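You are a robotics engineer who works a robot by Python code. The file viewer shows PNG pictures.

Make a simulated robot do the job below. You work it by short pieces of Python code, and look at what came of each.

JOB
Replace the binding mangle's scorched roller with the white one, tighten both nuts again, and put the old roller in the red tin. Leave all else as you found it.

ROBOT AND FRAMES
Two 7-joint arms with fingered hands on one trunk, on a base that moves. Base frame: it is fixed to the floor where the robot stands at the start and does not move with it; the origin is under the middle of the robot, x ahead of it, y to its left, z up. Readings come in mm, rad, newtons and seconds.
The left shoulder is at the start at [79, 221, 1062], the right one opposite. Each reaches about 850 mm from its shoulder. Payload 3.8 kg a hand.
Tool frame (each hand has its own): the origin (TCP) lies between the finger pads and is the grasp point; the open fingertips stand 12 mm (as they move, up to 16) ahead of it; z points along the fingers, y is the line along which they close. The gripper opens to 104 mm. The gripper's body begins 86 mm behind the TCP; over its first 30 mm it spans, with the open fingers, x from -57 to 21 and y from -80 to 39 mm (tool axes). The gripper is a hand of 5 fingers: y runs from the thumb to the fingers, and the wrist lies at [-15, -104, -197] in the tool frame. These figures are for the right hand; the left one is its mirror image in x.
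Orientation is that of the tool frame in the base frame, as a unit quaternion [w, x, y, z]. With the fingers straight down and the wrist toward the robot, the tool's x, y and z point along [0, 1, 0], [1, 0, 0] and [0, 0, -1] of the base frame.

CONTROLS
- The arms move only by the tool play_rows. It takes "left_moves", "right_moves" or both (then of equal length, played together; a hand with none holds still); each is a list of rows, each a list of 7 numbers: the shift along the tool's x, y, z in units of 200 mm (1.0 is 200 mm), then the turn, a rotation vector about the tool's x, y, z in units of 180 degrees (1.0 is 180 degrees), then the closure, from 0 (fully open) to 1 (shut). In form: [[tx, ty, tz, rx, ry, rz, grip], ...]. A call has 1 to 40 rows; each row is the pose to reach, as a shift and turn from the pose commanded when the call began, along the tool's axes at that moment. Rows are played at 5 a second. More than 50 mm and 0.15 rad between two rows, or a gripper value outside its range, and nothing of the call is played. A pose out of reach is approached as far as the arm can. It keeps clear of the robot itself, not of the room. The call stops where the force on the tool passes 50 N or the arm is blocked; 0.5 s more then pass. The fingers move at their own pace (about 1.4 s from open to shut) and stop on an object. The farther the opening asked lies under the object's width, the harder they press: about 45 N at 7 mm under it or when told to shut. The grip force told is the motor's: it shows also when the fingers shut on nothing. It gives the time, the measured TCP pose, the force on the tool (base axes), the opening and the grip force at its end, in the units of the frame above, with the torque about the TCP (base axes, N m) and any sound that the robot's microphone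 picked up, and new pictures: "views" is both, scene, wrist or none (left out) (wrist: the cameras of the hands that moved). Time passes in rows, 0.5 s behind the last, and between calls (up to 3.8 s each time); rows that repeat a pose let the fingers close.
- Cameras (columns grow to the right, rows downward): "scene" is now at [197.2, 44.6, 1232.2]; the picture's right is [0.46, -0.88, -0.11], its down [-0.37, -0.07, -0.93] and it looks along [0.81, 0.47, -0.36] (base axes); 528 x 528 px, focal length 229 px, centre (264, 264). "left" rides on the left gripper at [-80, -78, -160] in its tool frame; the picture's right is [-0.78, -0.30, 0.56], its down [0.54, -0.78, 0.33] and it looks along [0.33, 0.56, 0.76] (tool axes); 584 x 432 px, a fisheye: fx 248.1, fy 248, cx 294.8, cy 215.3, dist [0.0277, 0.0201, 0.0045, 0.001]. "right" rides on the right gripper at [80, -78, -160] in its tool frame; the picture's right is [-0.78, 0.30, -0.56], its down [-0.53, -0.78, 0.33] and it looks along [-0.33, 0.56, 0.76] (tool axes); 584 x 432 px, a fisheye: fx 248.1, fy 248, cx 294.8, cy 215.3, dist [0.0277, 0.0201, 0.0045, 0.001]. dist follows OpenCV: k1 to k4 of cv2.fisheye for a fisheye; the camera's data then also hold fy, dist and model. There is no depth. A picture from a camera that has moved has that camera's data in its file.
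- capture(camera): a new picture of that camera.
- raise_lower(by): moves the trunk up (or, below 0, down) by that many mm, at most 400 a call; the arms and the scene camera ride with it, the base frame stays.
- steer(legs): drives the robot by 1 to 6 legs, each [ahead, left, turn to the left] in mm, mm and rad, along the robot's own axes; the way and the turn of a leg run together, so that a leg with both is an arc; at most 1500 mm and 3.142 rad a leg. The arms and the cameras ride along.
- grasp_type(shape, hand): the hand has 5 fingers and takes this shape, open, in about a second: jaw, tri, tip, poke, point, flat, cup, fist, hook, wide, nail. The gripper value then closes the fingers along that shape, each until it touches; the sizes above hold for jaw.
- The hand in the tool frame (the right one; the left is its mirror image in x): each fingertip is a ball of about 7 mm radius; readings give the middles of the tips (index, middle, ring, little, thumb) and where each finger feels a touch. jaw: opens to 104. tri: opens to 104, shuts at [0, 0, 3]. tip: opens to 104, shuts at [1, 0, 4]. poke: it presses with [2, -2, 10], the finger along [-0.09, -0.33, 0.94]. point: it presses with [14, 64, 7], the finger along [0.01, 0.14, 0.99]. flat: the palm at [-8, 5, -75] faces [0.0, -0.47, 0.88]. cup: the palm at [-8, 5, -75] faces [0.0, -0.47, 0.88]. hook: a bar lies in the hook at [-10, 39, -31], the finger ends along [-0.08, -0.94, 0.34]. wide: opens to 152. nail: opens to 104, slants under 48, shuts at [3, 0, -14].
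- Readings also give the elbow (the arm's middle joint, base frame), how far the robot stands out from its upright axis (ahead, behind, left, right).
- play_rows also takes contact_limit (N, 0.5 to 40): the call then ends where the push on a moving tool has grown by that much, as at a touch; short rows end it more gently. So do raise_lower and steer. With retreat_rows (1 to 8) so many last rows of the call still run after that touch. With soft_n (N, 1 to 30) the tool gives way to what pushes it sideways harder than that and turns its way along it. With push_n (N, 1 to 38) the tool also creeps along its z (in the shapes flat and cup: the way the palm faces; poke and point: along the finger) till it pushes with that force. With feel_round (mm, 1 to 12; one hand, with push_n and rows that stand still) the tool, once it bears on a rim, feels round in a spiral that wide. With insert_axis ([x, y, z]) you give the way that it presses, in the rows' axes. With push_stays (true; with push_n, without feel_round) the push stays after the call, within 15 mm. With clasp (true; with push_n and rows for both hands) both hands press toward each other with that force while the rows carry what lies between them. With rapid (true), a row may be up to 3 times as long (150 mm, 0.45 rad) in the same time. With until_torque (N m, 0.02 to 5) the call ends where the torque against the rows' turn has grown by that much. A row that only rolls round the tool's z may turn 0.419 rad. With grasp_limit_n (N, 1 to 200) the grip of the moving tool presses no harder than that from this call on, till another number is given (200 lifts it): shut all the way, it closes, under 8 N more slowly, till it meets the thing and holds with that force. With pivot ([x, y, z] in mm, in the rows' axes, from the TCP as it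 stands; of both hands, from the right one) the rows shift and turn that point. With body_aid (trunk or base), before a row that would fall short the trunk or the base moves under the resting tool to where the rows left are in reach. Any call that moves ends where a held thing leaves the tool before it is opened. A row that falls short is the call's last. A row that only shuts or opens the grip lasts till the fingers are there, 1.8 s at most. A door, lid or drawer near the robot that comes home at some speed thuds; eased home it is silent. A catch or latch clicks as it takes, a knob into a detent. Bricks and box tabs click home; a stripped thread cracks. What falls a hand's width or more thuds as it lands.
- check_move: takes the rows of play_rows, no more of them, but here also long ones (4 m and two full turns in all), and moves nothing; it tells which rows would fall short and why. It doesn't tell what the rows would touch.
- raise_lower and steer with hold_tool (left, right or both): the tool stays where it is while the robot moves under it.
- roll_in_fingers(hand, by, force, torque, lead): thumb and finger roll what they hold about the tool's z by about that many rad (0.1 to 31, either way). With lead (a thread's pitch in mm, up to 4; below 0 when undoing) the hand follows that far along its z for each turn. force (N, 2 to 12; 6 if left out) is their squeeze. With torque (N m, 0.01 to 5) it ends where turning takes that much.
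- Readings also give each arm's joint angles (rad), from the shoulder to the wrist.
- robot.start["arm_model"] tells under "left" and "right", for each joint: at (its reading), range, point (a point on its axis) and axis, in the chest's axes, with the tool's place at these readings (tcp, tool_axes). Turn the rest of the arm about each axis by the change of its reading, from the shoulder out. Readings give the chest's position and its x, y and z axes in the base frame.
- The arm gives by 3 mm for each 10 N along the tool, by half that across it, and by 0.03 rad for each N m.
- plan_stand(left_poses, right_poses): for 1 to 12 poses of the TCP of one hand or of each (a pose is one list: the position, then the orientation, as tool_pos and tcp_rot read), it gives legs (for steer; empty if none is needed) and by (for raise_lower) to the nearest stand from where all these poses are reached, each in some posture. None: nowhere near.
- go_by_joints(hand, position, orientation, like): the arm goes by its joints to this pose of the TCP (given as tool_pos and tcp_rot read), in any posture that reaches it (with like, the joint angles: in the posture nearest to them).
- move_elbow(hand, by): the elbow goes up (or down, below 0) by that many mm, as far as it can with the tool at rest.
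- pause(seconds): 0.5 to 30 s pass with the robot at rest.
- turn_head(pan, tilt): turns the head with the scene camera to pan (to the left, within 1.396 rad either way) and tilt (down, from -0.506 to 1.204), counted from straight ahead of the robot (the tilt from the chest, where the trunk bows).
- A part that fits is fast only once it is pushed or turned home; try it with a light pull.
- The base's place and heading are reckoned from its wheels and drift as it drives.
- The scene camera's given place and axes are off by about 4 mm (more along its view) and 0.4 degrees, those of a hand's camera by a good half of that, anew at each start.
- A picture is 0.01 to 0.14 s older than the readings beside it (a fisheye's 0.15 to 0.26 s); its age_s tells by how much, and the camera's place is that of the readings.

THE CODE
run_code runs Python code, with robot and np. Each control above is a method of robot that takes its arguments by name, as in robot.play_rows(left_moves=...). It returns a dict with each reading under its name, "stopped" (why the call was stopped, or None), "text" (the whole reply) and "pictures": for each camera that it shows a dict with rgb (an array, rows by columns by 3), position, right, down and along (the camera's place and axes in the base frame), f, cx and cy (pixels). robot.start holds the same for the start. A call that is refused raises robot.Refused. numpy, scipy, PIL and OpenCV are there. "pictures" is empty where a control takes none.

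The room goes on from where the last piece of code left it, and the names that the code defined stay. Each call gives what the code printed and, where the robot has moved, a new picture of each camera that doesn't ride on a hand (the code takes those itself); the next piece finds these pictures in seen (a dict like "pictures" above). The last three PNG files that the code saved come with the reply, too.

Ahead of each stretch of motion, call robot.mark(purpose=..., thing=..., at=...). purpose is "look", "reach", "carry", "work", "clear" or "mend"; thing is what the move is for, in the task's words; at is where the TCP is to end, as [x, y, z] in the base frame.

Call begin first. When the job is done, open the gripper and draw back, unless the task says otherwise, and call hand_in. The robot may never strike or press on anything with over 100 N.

Request:
begin()

```text
The code runs in /workdir/runs/start0.
time: 0.0
left_tool_pos: [358.5, 477.3, 1049.3]
left_tcp_rot: [0.0, 0.707, 0.707, 0.0]
left_wrist_force: [0.7, -0.7, 0.0]
left_moment: [-0.03, 0.03, 0.03]
left_gripper_width: 103.7
left_gripper_force: 0.0
left_shape: jaw
left_fingertips: [[-5.5, 57.9, 3.3], [11.2, 59.2, 4.8], [27.7, 59.9, 0.7], [42.6, 57.0, -19.3], [-0.2, -58.1, 2.1]]
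left_joint angles: [0.215, 1.129, 1.044, 2.059, 1.4, -2.0, 0.108]
left_elbow: [89.0, 498.3, 960.0]
right_tool_pos: [458.2, 50.0, 1107.6]
right_tcp_rot: [0.0, 0.707, 0.707, 0.0]
right_wrist_force: [-0.2, -0.7, -0.4]
right_moment: [-0.01, 0.0, -0.03]
right_gripper_width: 103.4
right_gripper_force: 0.1
right_shape: jaw
right_fingertips: [[6.0, 57.8, 2.7], [-11.6, 59.8, 4.1], [-28.4, 59.1, -0.2], [-42.1, 57.5, -19.3], [0.7, -58.9, 2.3]]
right_joint angles: [2.075, 0.208, -1.096, 1.731, -1.913, 1.991, -1.784]
right_elbow: [358.6, -257.7, 1148.2]
trunk travel left (down, up): [-150.0, 306.0]
robot x, y, heading: [-4.3, -5.6, -0.003]
stands out: [535.0, 316.0, 556.0, 320.0]
chest position: [41.4, 0.0, 1070.8]
chest axes: [[0.97, 0.0, -0.243], [0.0, 1.0, -0.0001], [0.243, 0.0001, 0.97]]
head pan, tilt: [0.492, 0.152]
at 0 s; pictures: scene
```

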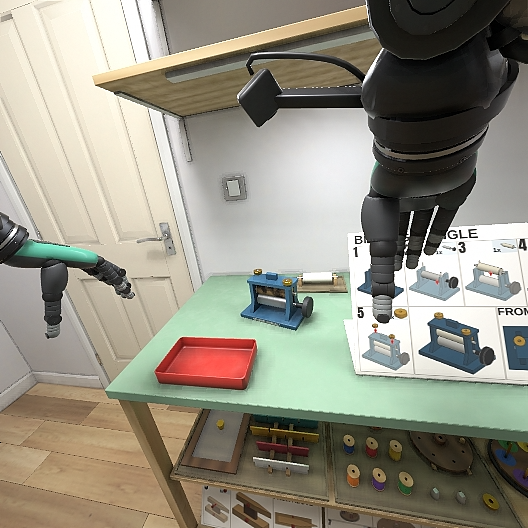

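```python
from PIL import Image
import numpy as np, cv2
print(robot.start.keys())
print(robot.start['text'] if 'text' in robot.start else '')
print(robot.start['arm_model'])
def save(p,name,scale=1,crop=None):
    im=Image.fromarray(p['rgb'])
    if crop: im=im.crop(crop)
    if scale!=1: im=im.resize((int(im.width*scale),int(im.height*scale)),Image.BICUBIC)
    im.save(name)
P={}
for c in ['scene','left','right']:
    r=robot.capture(camera=c)
    P[c]=r['pictures'][c]
    print({k:v for k,v in P[c].items() if k!='rgb'})
save(P['scene'],'s.png',4,(140,210,528,420))
save(P['left'],'l.png',2)
save(P['right'],'r.png',2)
```

```text
dict_keys(['stopped', 'text', 'time', 'left_tool_pos', 'left_tcp_rot', 'left_wrist_force', 'left_moment', 'left_gripper_width', 'left_gripper_force', 'left_shape', 'left_fingertips', 'left_joint angles', 'left_elbow', 'right_tool_pos', 'right_tcp_rot', 'right_wrist_force', 'right_moment', 'right_gripper_width', 'right_gripper_force', 'right_shape', 'right_fingertips', 'right_joint angles', 'right_elbow', 'trunk travel left (down, up)', 'robot x, y, heading', 'stands out', 'chest position', 'chest axes', 'head pan, tilt', 'pictures', 'arm_model'])
time: 0.0
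left_tool_pos: [358.5, 477.3, 1049.3]
left_tcp_rot: [0.0, 0.707, 0.707, 0.0]
left_wrist_force: [0.7, -0.7, 0.0]
left_moment: [-0.03, 0.03, 0.03]
left_gripper_width: 103.7
left_gripper_force: 0.0
left_shape: jaw
left_fingertips: [[-5.5, 57.9, 3.3], [11.2, 59.2, 4.8], [27.7, 59.9, 0.7], [42.6, 57.0, -19.3], [-0.2, -58.1, 2.1]]
left_joint angles: [0.215, 1.129, 1.044, 2.059, 1.4, -2.0, 0.108]
left_elbow: [89.0, 498.3, 960.0]
right_tool_pos: [458.2, 50.0, 1107.6]
right_tcp_rot: [0.0, 0.707, 0.707, 0.0]
right_wrist_force: [-0.2, -0.7, -0.4]
right_moment: [-0.01, 0.0, -0.03]
right_gripper_width: 103.4
right_gripper_force: 0.1
right_shape: jaw
right_fingertips: [[6.0, 57.8, 2.7], [-11.6, 59.8, 4.1], [-28.4, 59.1, -0.2], [-42.1, 57.5, -19.3], [0.7, -58.9, 2.3]]
right_joint angles: [2.075, 0.208, -1.096, 1.731, -1.913, 1.991, -1.784]
right_elbow: [358.6, -257.7, 1148.2]
trunk travel left (down, up): [-150.0, 306.0]
robot x, y, heading: [-4.3, -5.6, -0.003]
stands out: [535.0, 316.0, 556.0, 320.0]
chest position: [41.4, 0.0, 1070.8]
chest axes: [[0.97, 0.0, -0.243], [0.0, 1.0, -0.0001], [0.243, 0.0001, 0.97]]
head pan, tilt: [0.492, 0.152]
{'left': {'at': [0.21502, 1.12905, 1.04336, 2.05966, 1.39923, -2.0005, 0.10873], 'range': [[-1.15192, 2.96706], [-0.40143, 2.56563], [-2.56563, 2.56563], [0.03491, 2.51327], [-2.86234, 2.86234], [-2.00713, 2.00713], [-3.00197, 3.00197]], 'point': [[39.7, 151.9, 0.2], [39.7, 221.0, 0.2], [47.7, 300.2, -36.4], [75.9, 495.9, -96.0], [108.4, 514.3, 6.5], [162.8, 492.3, 221.7], [205.6, 492.3, 187.1]], 'axis': [[0.0, -1.0, -0.0001], [0.9769, 0.0, 0.2136], [-0.0913, -0.904, 0.4176], [0.9414, -0.2151, -0.2599], [-0.2439, 0.0984, -0.9648], [-0.0689, -0.9941, -0.084], [-0.7778, 0.0008, 0.6286]], 'slides': [False, False, False, False, False, False, False],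 'tcp': [312.0, 477.2, 55.7], 'tool_axes': [[0.0008, 1.0, -0.0003], [0.9701, -0.0007, 0.2429], [0.2429, -0.0005, -0.9701]]}, 'right': {'at': [2.07589, 0.20735, -1.09589, 1.73119, -1.9134, 1.99212, -1.78303], 'range': [[-1.15192, 2.96706], [-0.40143, 2.56563], [-2.56563, 2.56563], [0.03491, 2.51327], [-2.86234, 2.86234], [-2.00713, 2.00713], [-3.00197, 3.00197]], 'point': [[39.7, -152.2, 0.2], [39.7, -221.2, 0.2], [114.7, -239.3, 41.7], [287.9, -255.6, 153.0], [291.9, -163.9, 211.8], [247.9, 35.0, 302.5], [290.7, 35.0, 268.0]], 'axis': [[0.0, -1.0, -0.0001], [0.4842, 0.0001, -0.875], [0.8562, -0.2059, 0.4738], [-0.5129, -0.4475, 0.7326], [-0.1972, 0.892, 0.4068], [-0.6147, 0.2108, -0.7601], [0.7776, 0.0002, -0.6287]], 'slides': [False, False, False, False, False, False, False], 'tcp': [397.1, 50.1, 136.5], 'tool_axes': [[-0.0001, 1.0, 0.0002], [0.9701, 0.0, 0.2426], [0.2426, 0.0002, -0.9701]]}}
{'position': array([ 197.2,   44.6, 1232.2]), 'right': array([ 0.4584, -0.8813, -0.1147]), 'down': array([-0.3698, -0.0718, -0.9263]), 'along': array([ 0.8082,  0.467 , -0.3588]), 'f': 228.9, 'cx': 264.0, 'cy': 264.0, 'age_s': 0.032}
{'position': array([ 279.1,  397.5, 1208.8]), 'right': array([-0.2972, -0.7752, -0.5574]), 'down': array([-0.7765,  0.536 , -0.3313]), 'along': array([ 0.5556,  0.3344, -0.7612]), 'f': 248.1, 'cx': 294.8, 'cy': 215.3, 'fy': 248.0, 'dist': array([0.0277, 0.0201, 0.0045, 0.001 ]), 'model': 'fisheye', 'age_s': 0.213}
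{'position': array([ 380. ,  132.1, 1267.5]), 'right': array([ 0.2953, -0.7762,  0.5571]), 'down': array([-0.7784, -0.5335, -0.3307]), 'along': array([ 0.5539, -0.336 , -0.7618]), 'f': 248.1, 'cx': 294.8, 'cy': 215.3, 'fy': 248.0, 'dist': array([0.0277, 0.0201, 0.0045, 0.001 ]), 'model': 'fisheye', 'age_s': 0.23}
at 0 s; pictures: s.png, l.png, r.png
```

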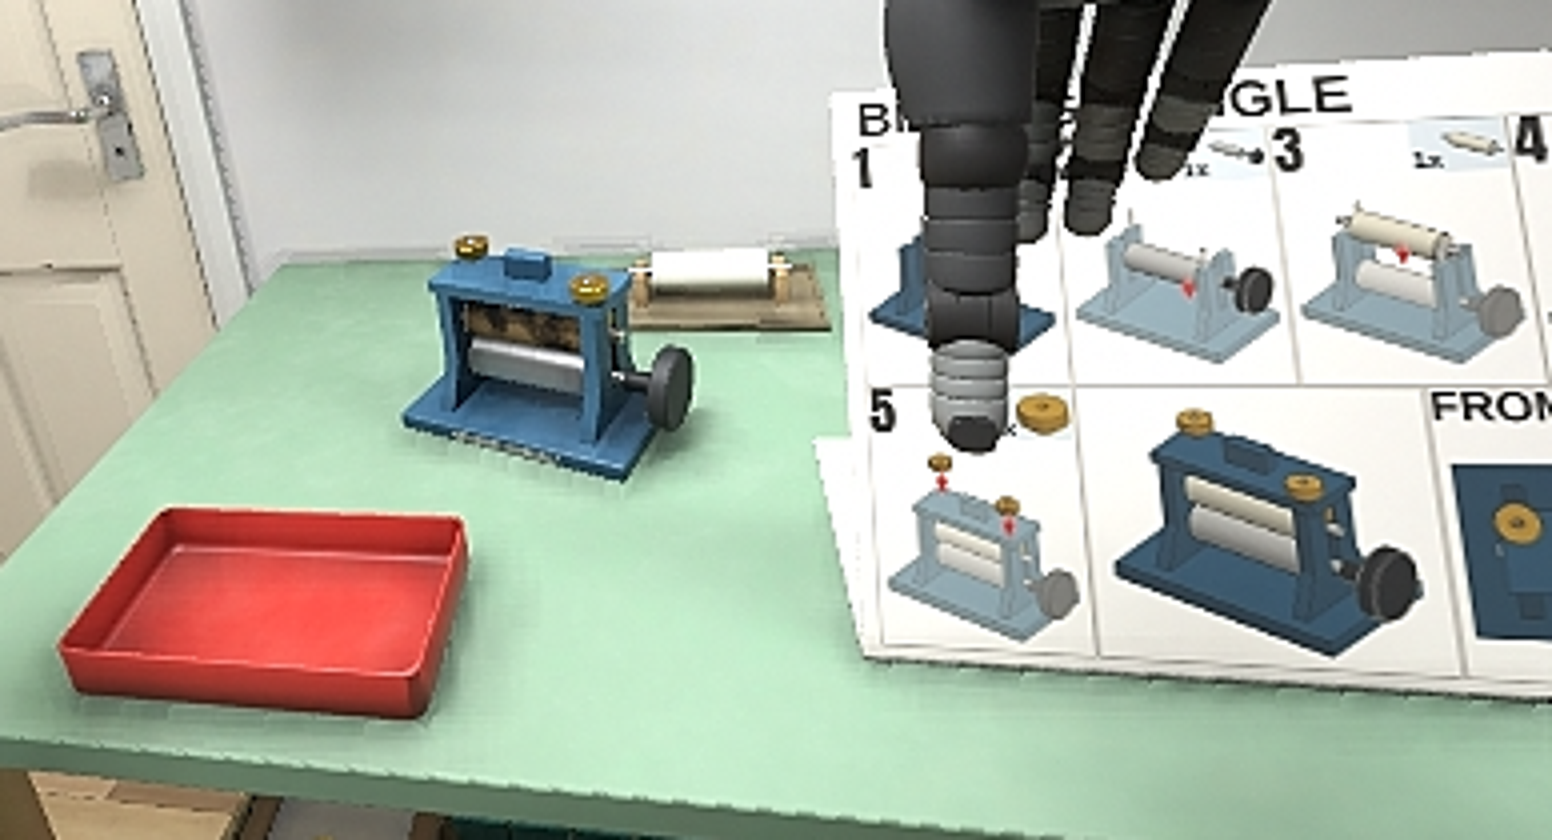

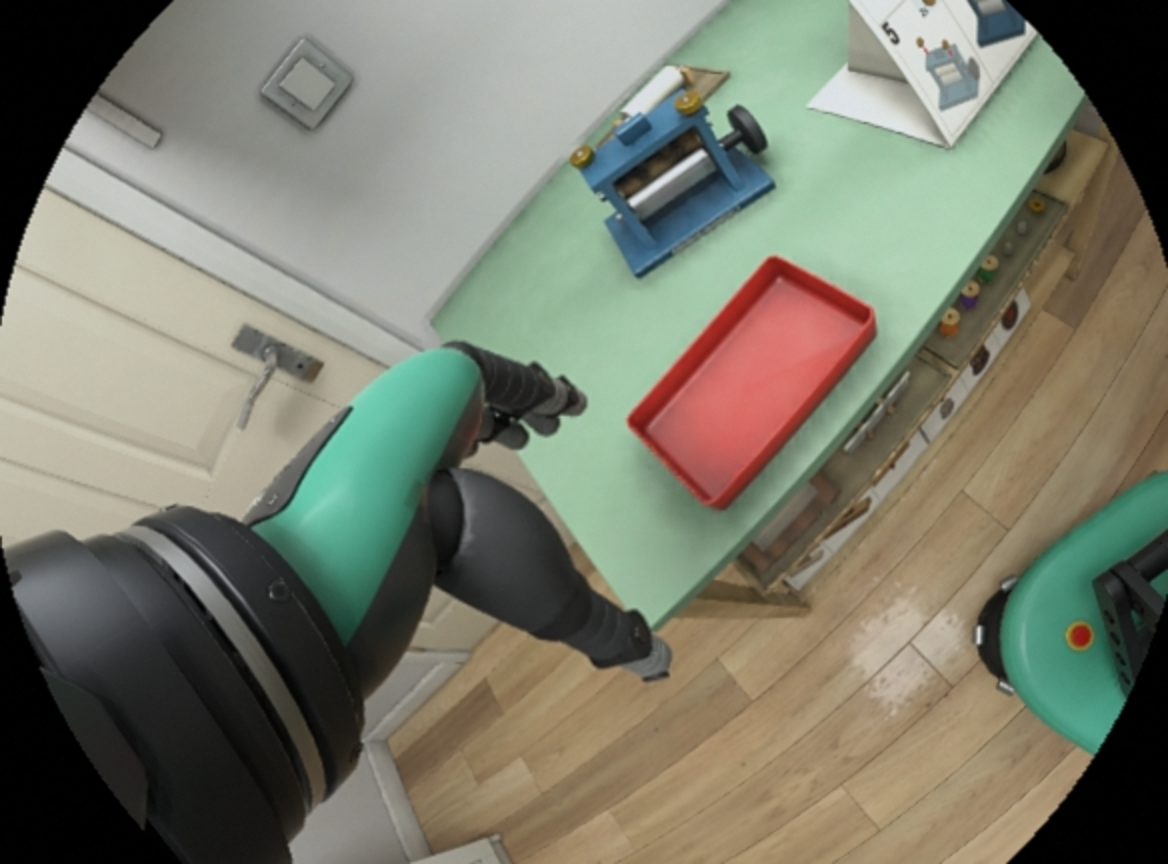

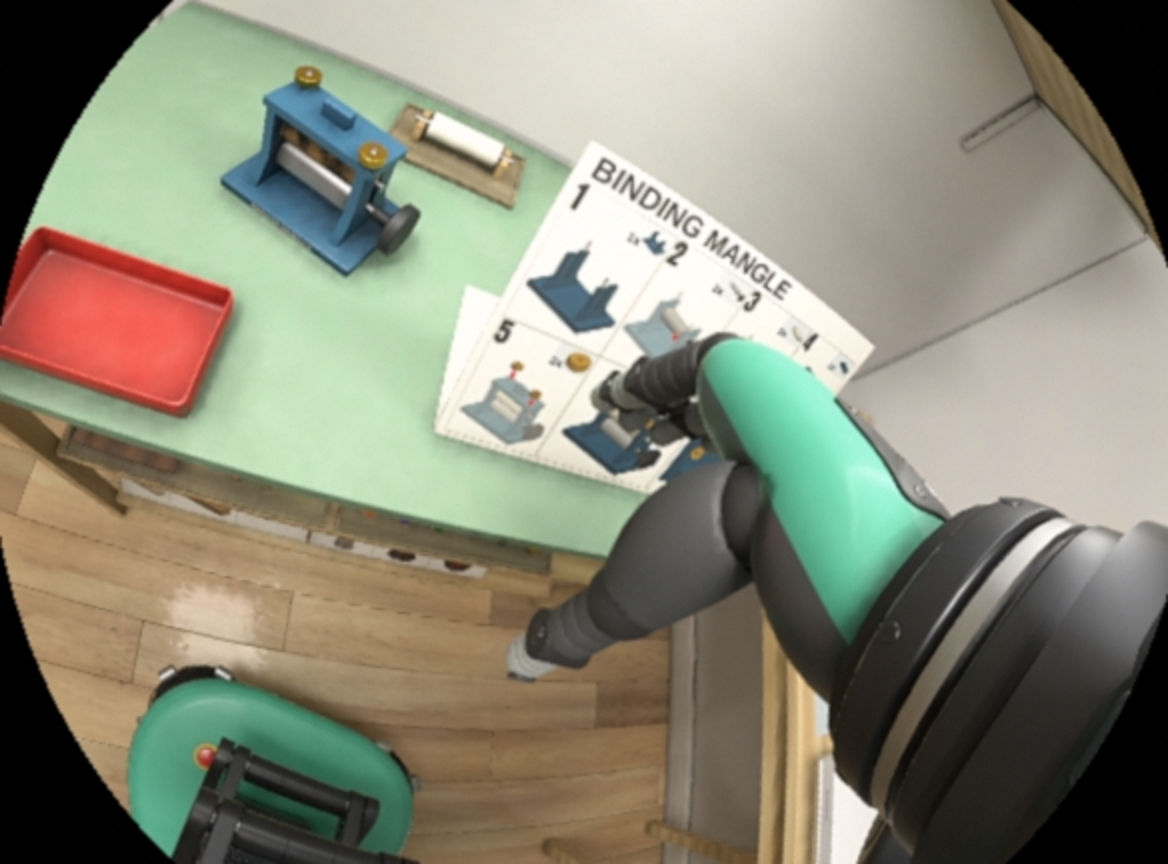

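```python
from scipy.spatial.transform import Rotation as Rot
from PIL import ImageDraw
def ray(p,u,v):
    if p.get('model')=='fisheye':
        K=np.array([[p['f'],0,p['cx']],[0,p['fy'],p['cy']],[0,0,1]])
        xd=(u-p['cx'])/p['f']; yd=(v-p['cy'])/p['fy']; td=np.hypot(xd,yd); k=p['dist']; t=td
        for i in range(20):
            t2=t*t; f=t*(1+k[0]*t2+k[1]*t2**2+k[2]*t2**3+k[3]*t2**4)-td
            t-=f/(1+3*k[0]*t2+5*k[1]*t2**2+7*k[2]*t2**3+9*k[3]*t2**4)
        s=np.sin(t)/max(td,1e-9); c=np.array([xd*s,yd*s,np.cos(t)])
    else:
        c=np.array([(u-p['cx'])/p['f'],(v-p['cy'])/p['f'],1.0])
    d=c[0]*np.array(p['right'])+c[1]*np.array(p['down'])+c[2]*np.array(p['along'])
    return np.array(p['position'],float),d/np.linalg.norm(d)
def proj(p,X):
    d=np.array(X,float)-p['position']; x=d@p['right'];y=d@p['down'];z=d@p['along']
    if p.get('model')=='fisheye':
        r=np.hypot(x,y);t=np.arctan2(r,z);k=p['dist'];t2=t*t
        td=t*(1+k[0]*t2+k[1]*t2**2+k[2]*t2**3+k[3]*t2**4)
        return np.array([p['cx']+p['f']*td*x/max(r,1e-9),p['cy']+p['fy']*td*y/max(r,1e-9)])
    return np.array([p['cx']+p['f']*x/z,p['cy']+p['f']*y/z])
def tri(obs):
    A=np.zeros((3,3));b=np.zeros(3);L=[]
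    for p,u,v in obs:
        o,d=ray(p,u,v);M=np.eye(3)-np.outer(d,d);A+=M;b+=M@o;L.append((o,M))
    X=np.linalg.solve(A,b)
    return X.round(1),[round(float(np.linalg.norm(M@(X-o))),1) for o,M in L]
def onz(p,u,v,z):
    o,d=ray(p,u,v);return (o+d*(z-o[2])/d[2]).round(1)
def zoom(p,name,crop,scale,pts=None,grid=10,lines=None):
    x0,y0,x1,y1=crop
    im=Image.fromarray(p['rgb']).crop(crop).resize((int((x1-x0)*scale),int((y1-y0)*scale)),Image.LANCZOS)
    d=ImageDraw.Draw(im)
    f=lambda u,v:((u-x0+0.5)*scale,(v-y0+0.5)*scale)
    if grid:
        for u in range((x0//grid+1)*grid,x1,grid):
            X=f(u,0)[0]; d.line([(X,0),(X,8)],fill=(255,0,0)); d.text((X-8,9),str(u),fill=(255,0,0))
        for v in range((y0//grid+1)*grid,y1,grid):
            Y=f(0,v)[1]; d.line([(0,Y),(8,Y)],fill=(255,0,0)); d.text((10,Y-5),str(v),fill=(255,0,0))
    if pts is not None:
        for X in pts:
            a,b=f(*proj(p,X)); d.line([(a-6,b),(a+6,b)],fill=(255,0,255)); d.line([(a,b-6),(a,b+6)],fill=(255,0,255))
    if lines is not None:
        for L in lines:
            q=[f(*proj(p,X)) for X in L]; d.line(q,fill=(255,0,255))
    im.save(name)
zoom(P['scene'],'s.png',(230,255,360,340),10)
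zoom(P['left'],'l.png',(275,20,405,150),8)
zoom(P['right'],'r.png',(100,20,280,150),8)
```

```text
at 0 s; pictures: s.png, l.png, r.png
```

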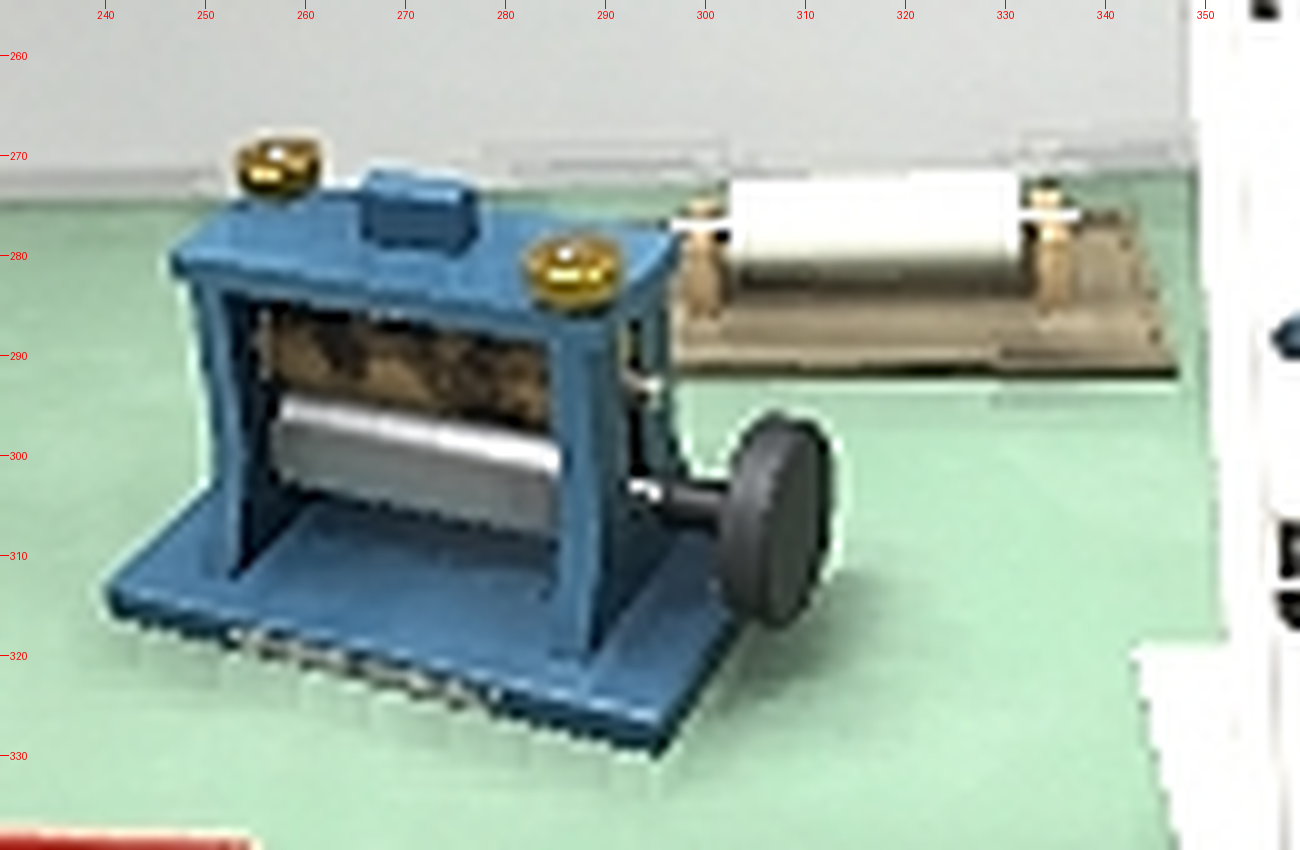

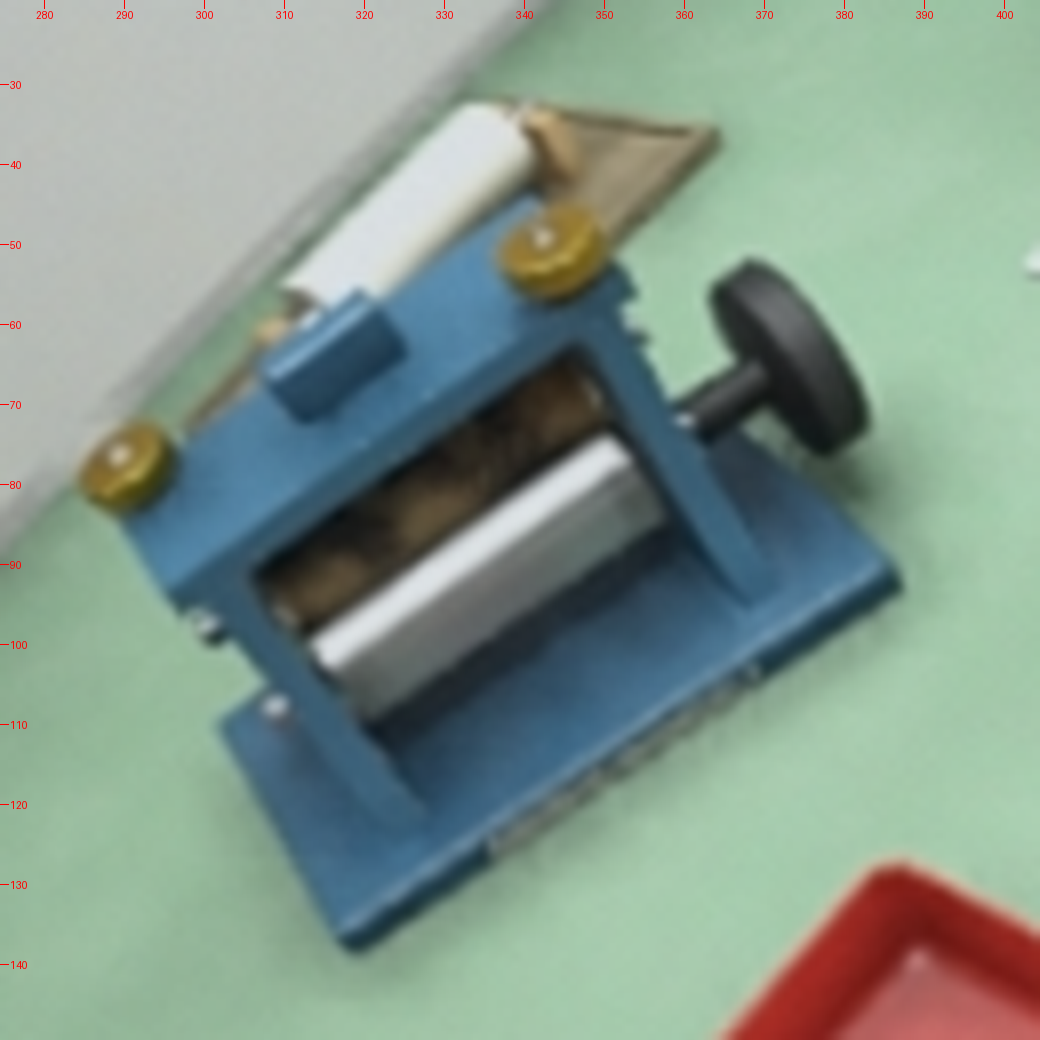

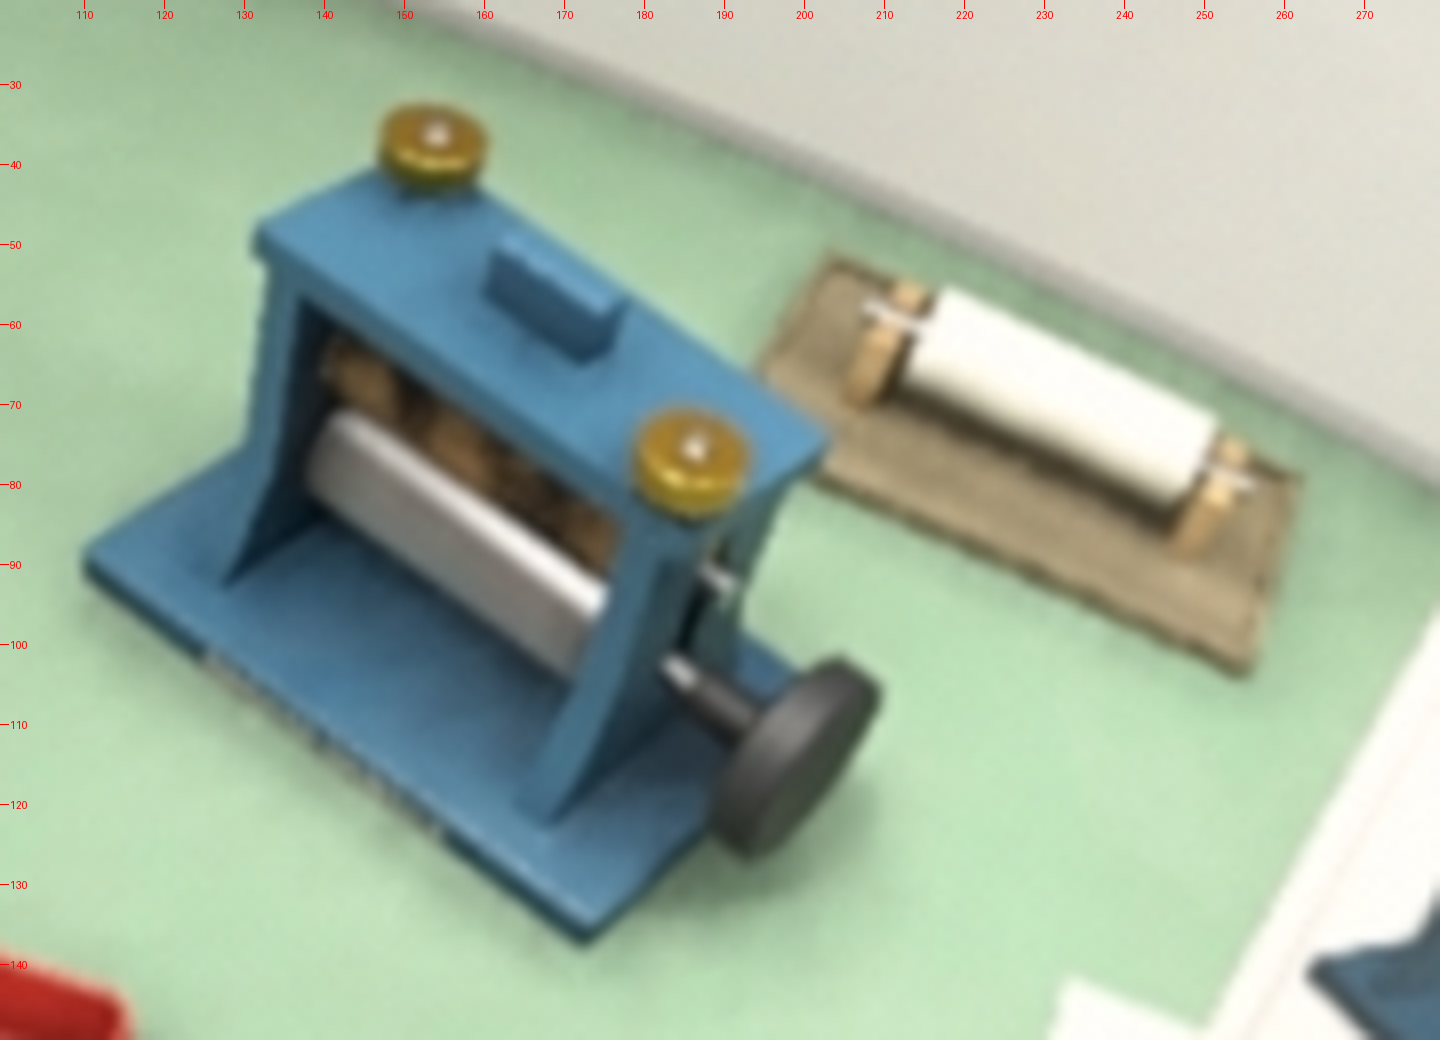

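```python
S,L,R=P['scene'],P['left'],P['right']
print('nutL stud',tri([(S,257.3,269.8),(L,289.4,76.4),(R,154,36.2)]))
print('nutR stud',tri([(S,286.3,279.8),(L,342.3,49),(R,186.4,75.3)]))
print('base FL bottom',tri([(S,240.5,316),(L,318.8,138.7),(R,110.2,91.5)]))
print('base FR bottom',tri([(S,295,330.3),(L,387.3,93.3),(R,172.5,137.8)]))
print('base FL top',tri([(S,240,313.4),(L,317,136),(R,110,88.3)]))
print('base FR top',tri([(S,295.3,326.5),(L,385.7,89.8),(R,173.3,134.5)]))
print('plate FL top',tri([(S,246.5,279.7),(L,295.3,93),(R,131.5,47.5)]))
print('plate BR top',tri([(S,297,277.5),(L,340.5,44),(R,203,74)]))
print('lug top L',tri([(S,266,272.3),(L,307.7,65.7),(R,162,49.5)]))
print('lug top R',tri([(S,276.2,273.8),(L,320.3,56.8),(R,176,57.5)]))
print('white axle R',tri([(S,337.3,276),(R,256,80.2)]))
print('white axle L',tri([(S,296.7,277),(R,207.5,57.5)]))
print('board FR',tri([(S,347.2,292),(L,364.5,37),(R,255.2,104)]))
print('old axle R',tri([(S,295.3,293.3),(L,355,61.7),(R,190.7,92.8)]))
zoom(R,'r.png',(205,60,450,270),6,grid=20)
zoom(S,'s.png',(340,215,528,390),7,grid=20)
zoom(S,'s2.png',(90,260,360,440),5,grid=20)
```

```text
nutL stud (array([772.7, 407.5, 953.3]), [2.7, 1.1, 2.4])
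nutR stud (array([731.9, 290.2, 951.2]), [2.3, 0.3, 2.3])
base FL bottom (array([695.9, 444.2, 823.8]), [2.3, 1.4, 2.0])
base FR bottom (array([692.4, 259. , 817.7]), [3.3, 1.6, 3.5])
base FL top (array([694.2, 443.1, 835.1]), [2.5, 1.4, 2.2])
base FR top (array([693.2, 258.8, 829.1]), [3.7, 1.0, 4.2])
plate FL top (array([723.1, 419.3, 941. ]), [1.9, 0.7, 2.0])
plate BR top (array([778.3, 276.9, 937.8]), [3.3, 0.6, 3.2])
lug top L (array([748. , 364. , 958.8]), [4.1, 0.8, 3.4])
lug top R (array([753.4, 332.5, 955.2]), [3.6, 0.9, 3.3])
white axle R (array([1004.4,  205.2,  846.9]), [4.6, 4.6])
white axle L (array([945.6, 345.1, 855.7]), [4.4, 4.4])
board FR (array([950.1, 161.4, 816. ]), [5.1, 1.2, 5.9])
old axle R (array([752.5, 276.1, 898.1]), [3.8, 2.5, 4.3])
at 0 s; pictures: r.png, s.png, s2.png
```

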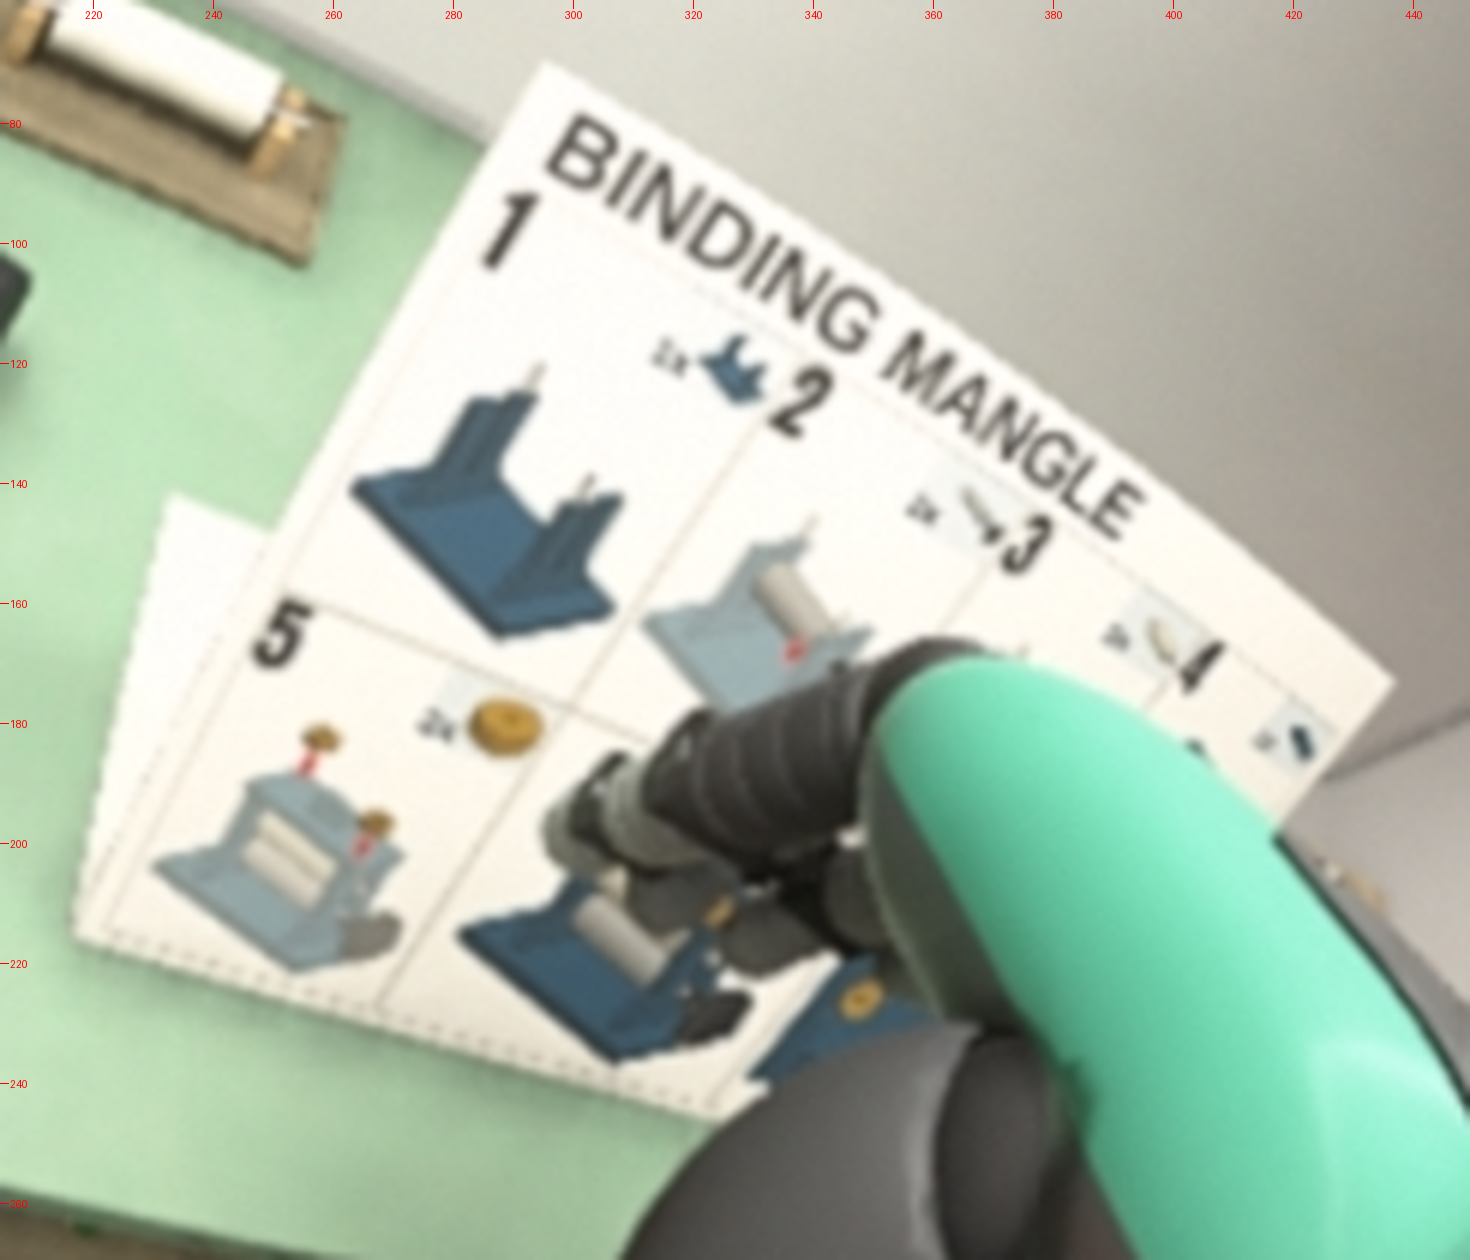

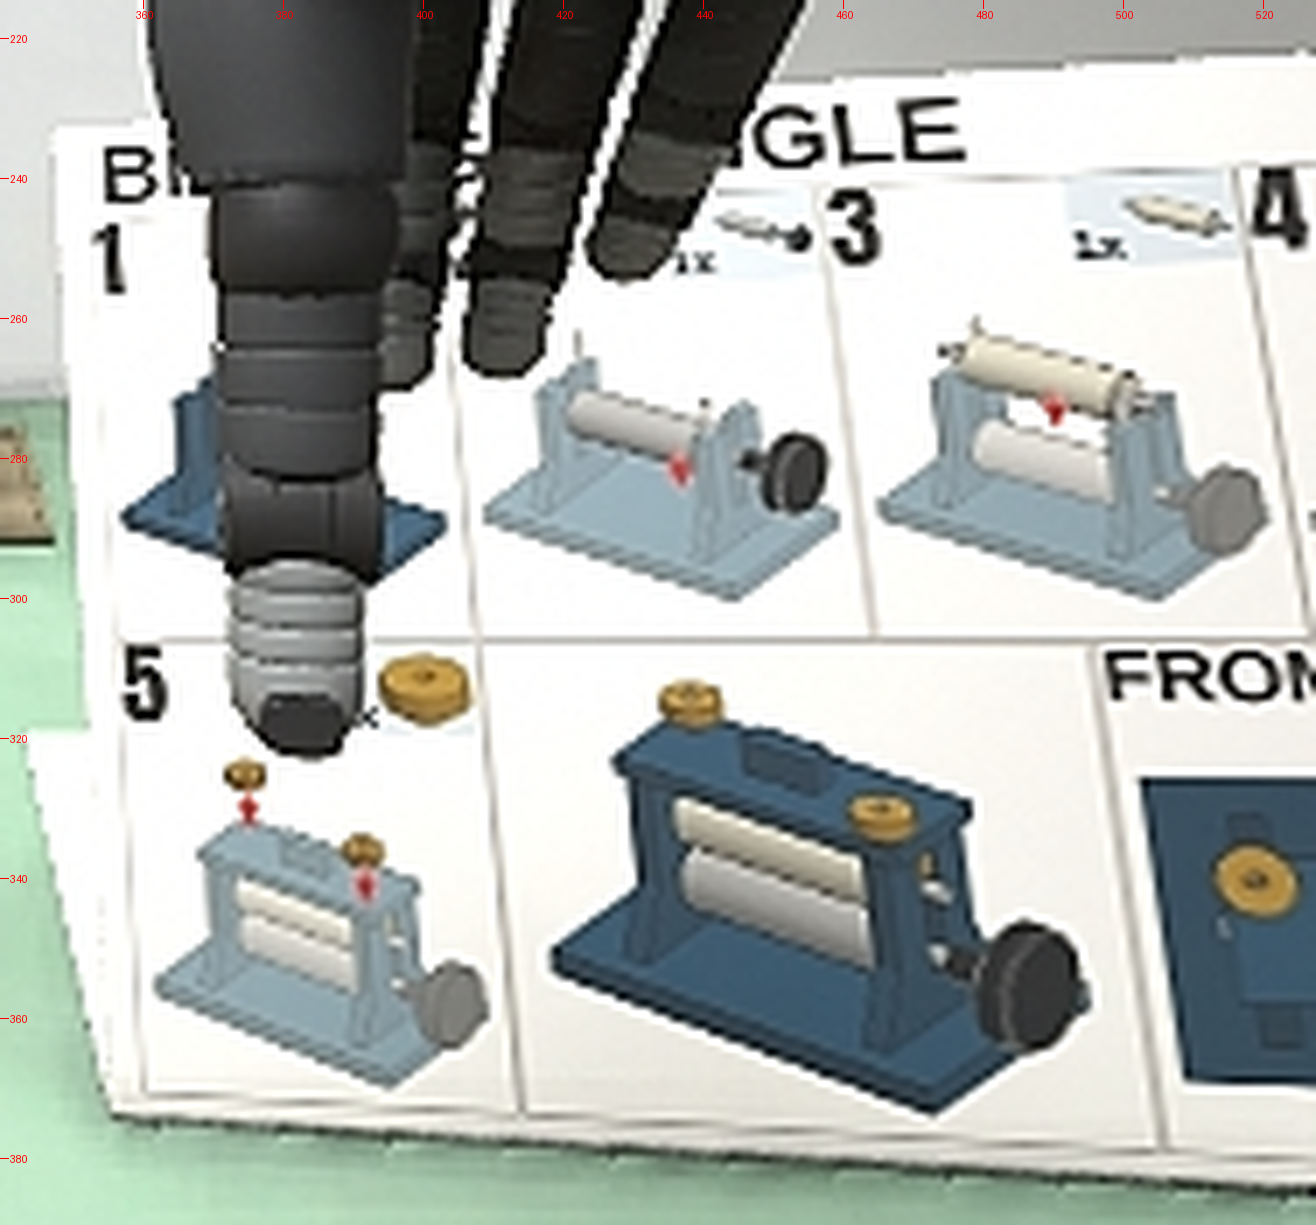

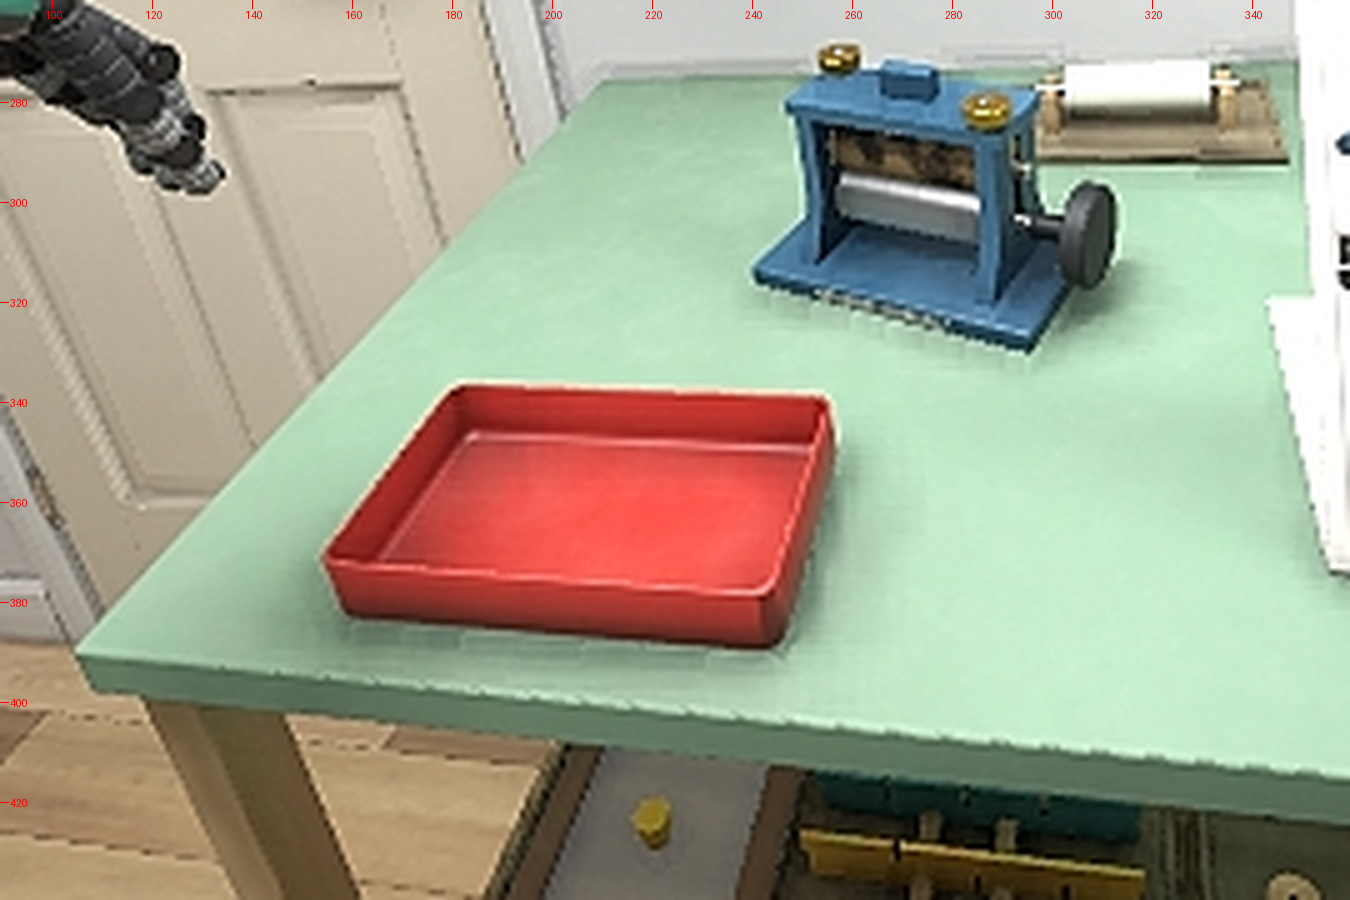

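```python
print('table FL corner',tri([(S,104.8,390),(L,327.5,313.5)]))
print('table BL corner',tri([(S,210,276.5),(L,215.5,161)]))
for uv in [(104.8,390),(360,415),(527,428),(210,276.5),(348,272)]: print(uv,onz(S,*uv,820))
print('tin BL',tri([(S,181,336.5),(L,314.5,210),(R,20,114)]))
print('tin BR',tri([(S,255.3,339),(L,386,127.5),(R,116,145)]))
print('tin FR',tri([(S,243.5,378.5),(L,437.5,155),(R,91,202)]))
print('tin FL',tri([(S,154,371),(L,358,253)]))
print('sheet top L',tri([(S,347.5,233),(R,295,70)]))
print('sheet bot L',tri([(S,355.5,374),(R,217,216),(L,474,73)]))
print('sheet foot back',tri([(S,343.2,319),(R,233.5,141.5),(L,403,52.5)]))
print('sheet top R', onz(R,437,173,1040))
zoom(S,'s.png',(0,0,528,528),2.5,grid=40)
zoom(L,'l.png',(0,0,584,432),2.5,grid=40)
```

```text
table FL corner (array([347.2, 571.9, 832.2]), [5.0, 5.0])
table BL corner (array([923.9, 761.9, 823.3]), [0.2, 0.2])
(104.8, 390) [346.5 588.2 820. ]
(360, 415) [503.5  64.9 820. ]
(527, 428) [ 579.3 -168.6  820. ]
(210, 276.5) [930.2 768.  820. ]
(348, 272) [1113.8  178.8  820. ]
tin BL (array([520. , 512.8, 858.1]), [1.0, 0.6, 1.0])
tin BR (array([585.2, 322.8, 852.2]), [2.2, 0.7, 2.7])
tin FR (array([476. , 288.2, 849.4]), [3.9, 3.2, 2.7])
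tin FL (array([407. , 475.5, 861.9]), [1.1, 1.1])
sheet top L (array([ 748.2,  132.2, 1081.7]), [4.8, 4.8])
sheet bot L (array([601.8,  87.1, 812.7]), [3.5, 3.5, 3.7])
sheet foot back (array([783.9, 145.1, 817.3]), [3.7, 4.5, 1.0])
sheet top R [ 976.4 -357.6 1040. ]
at 0 s; pictures: s.png, l.png
```

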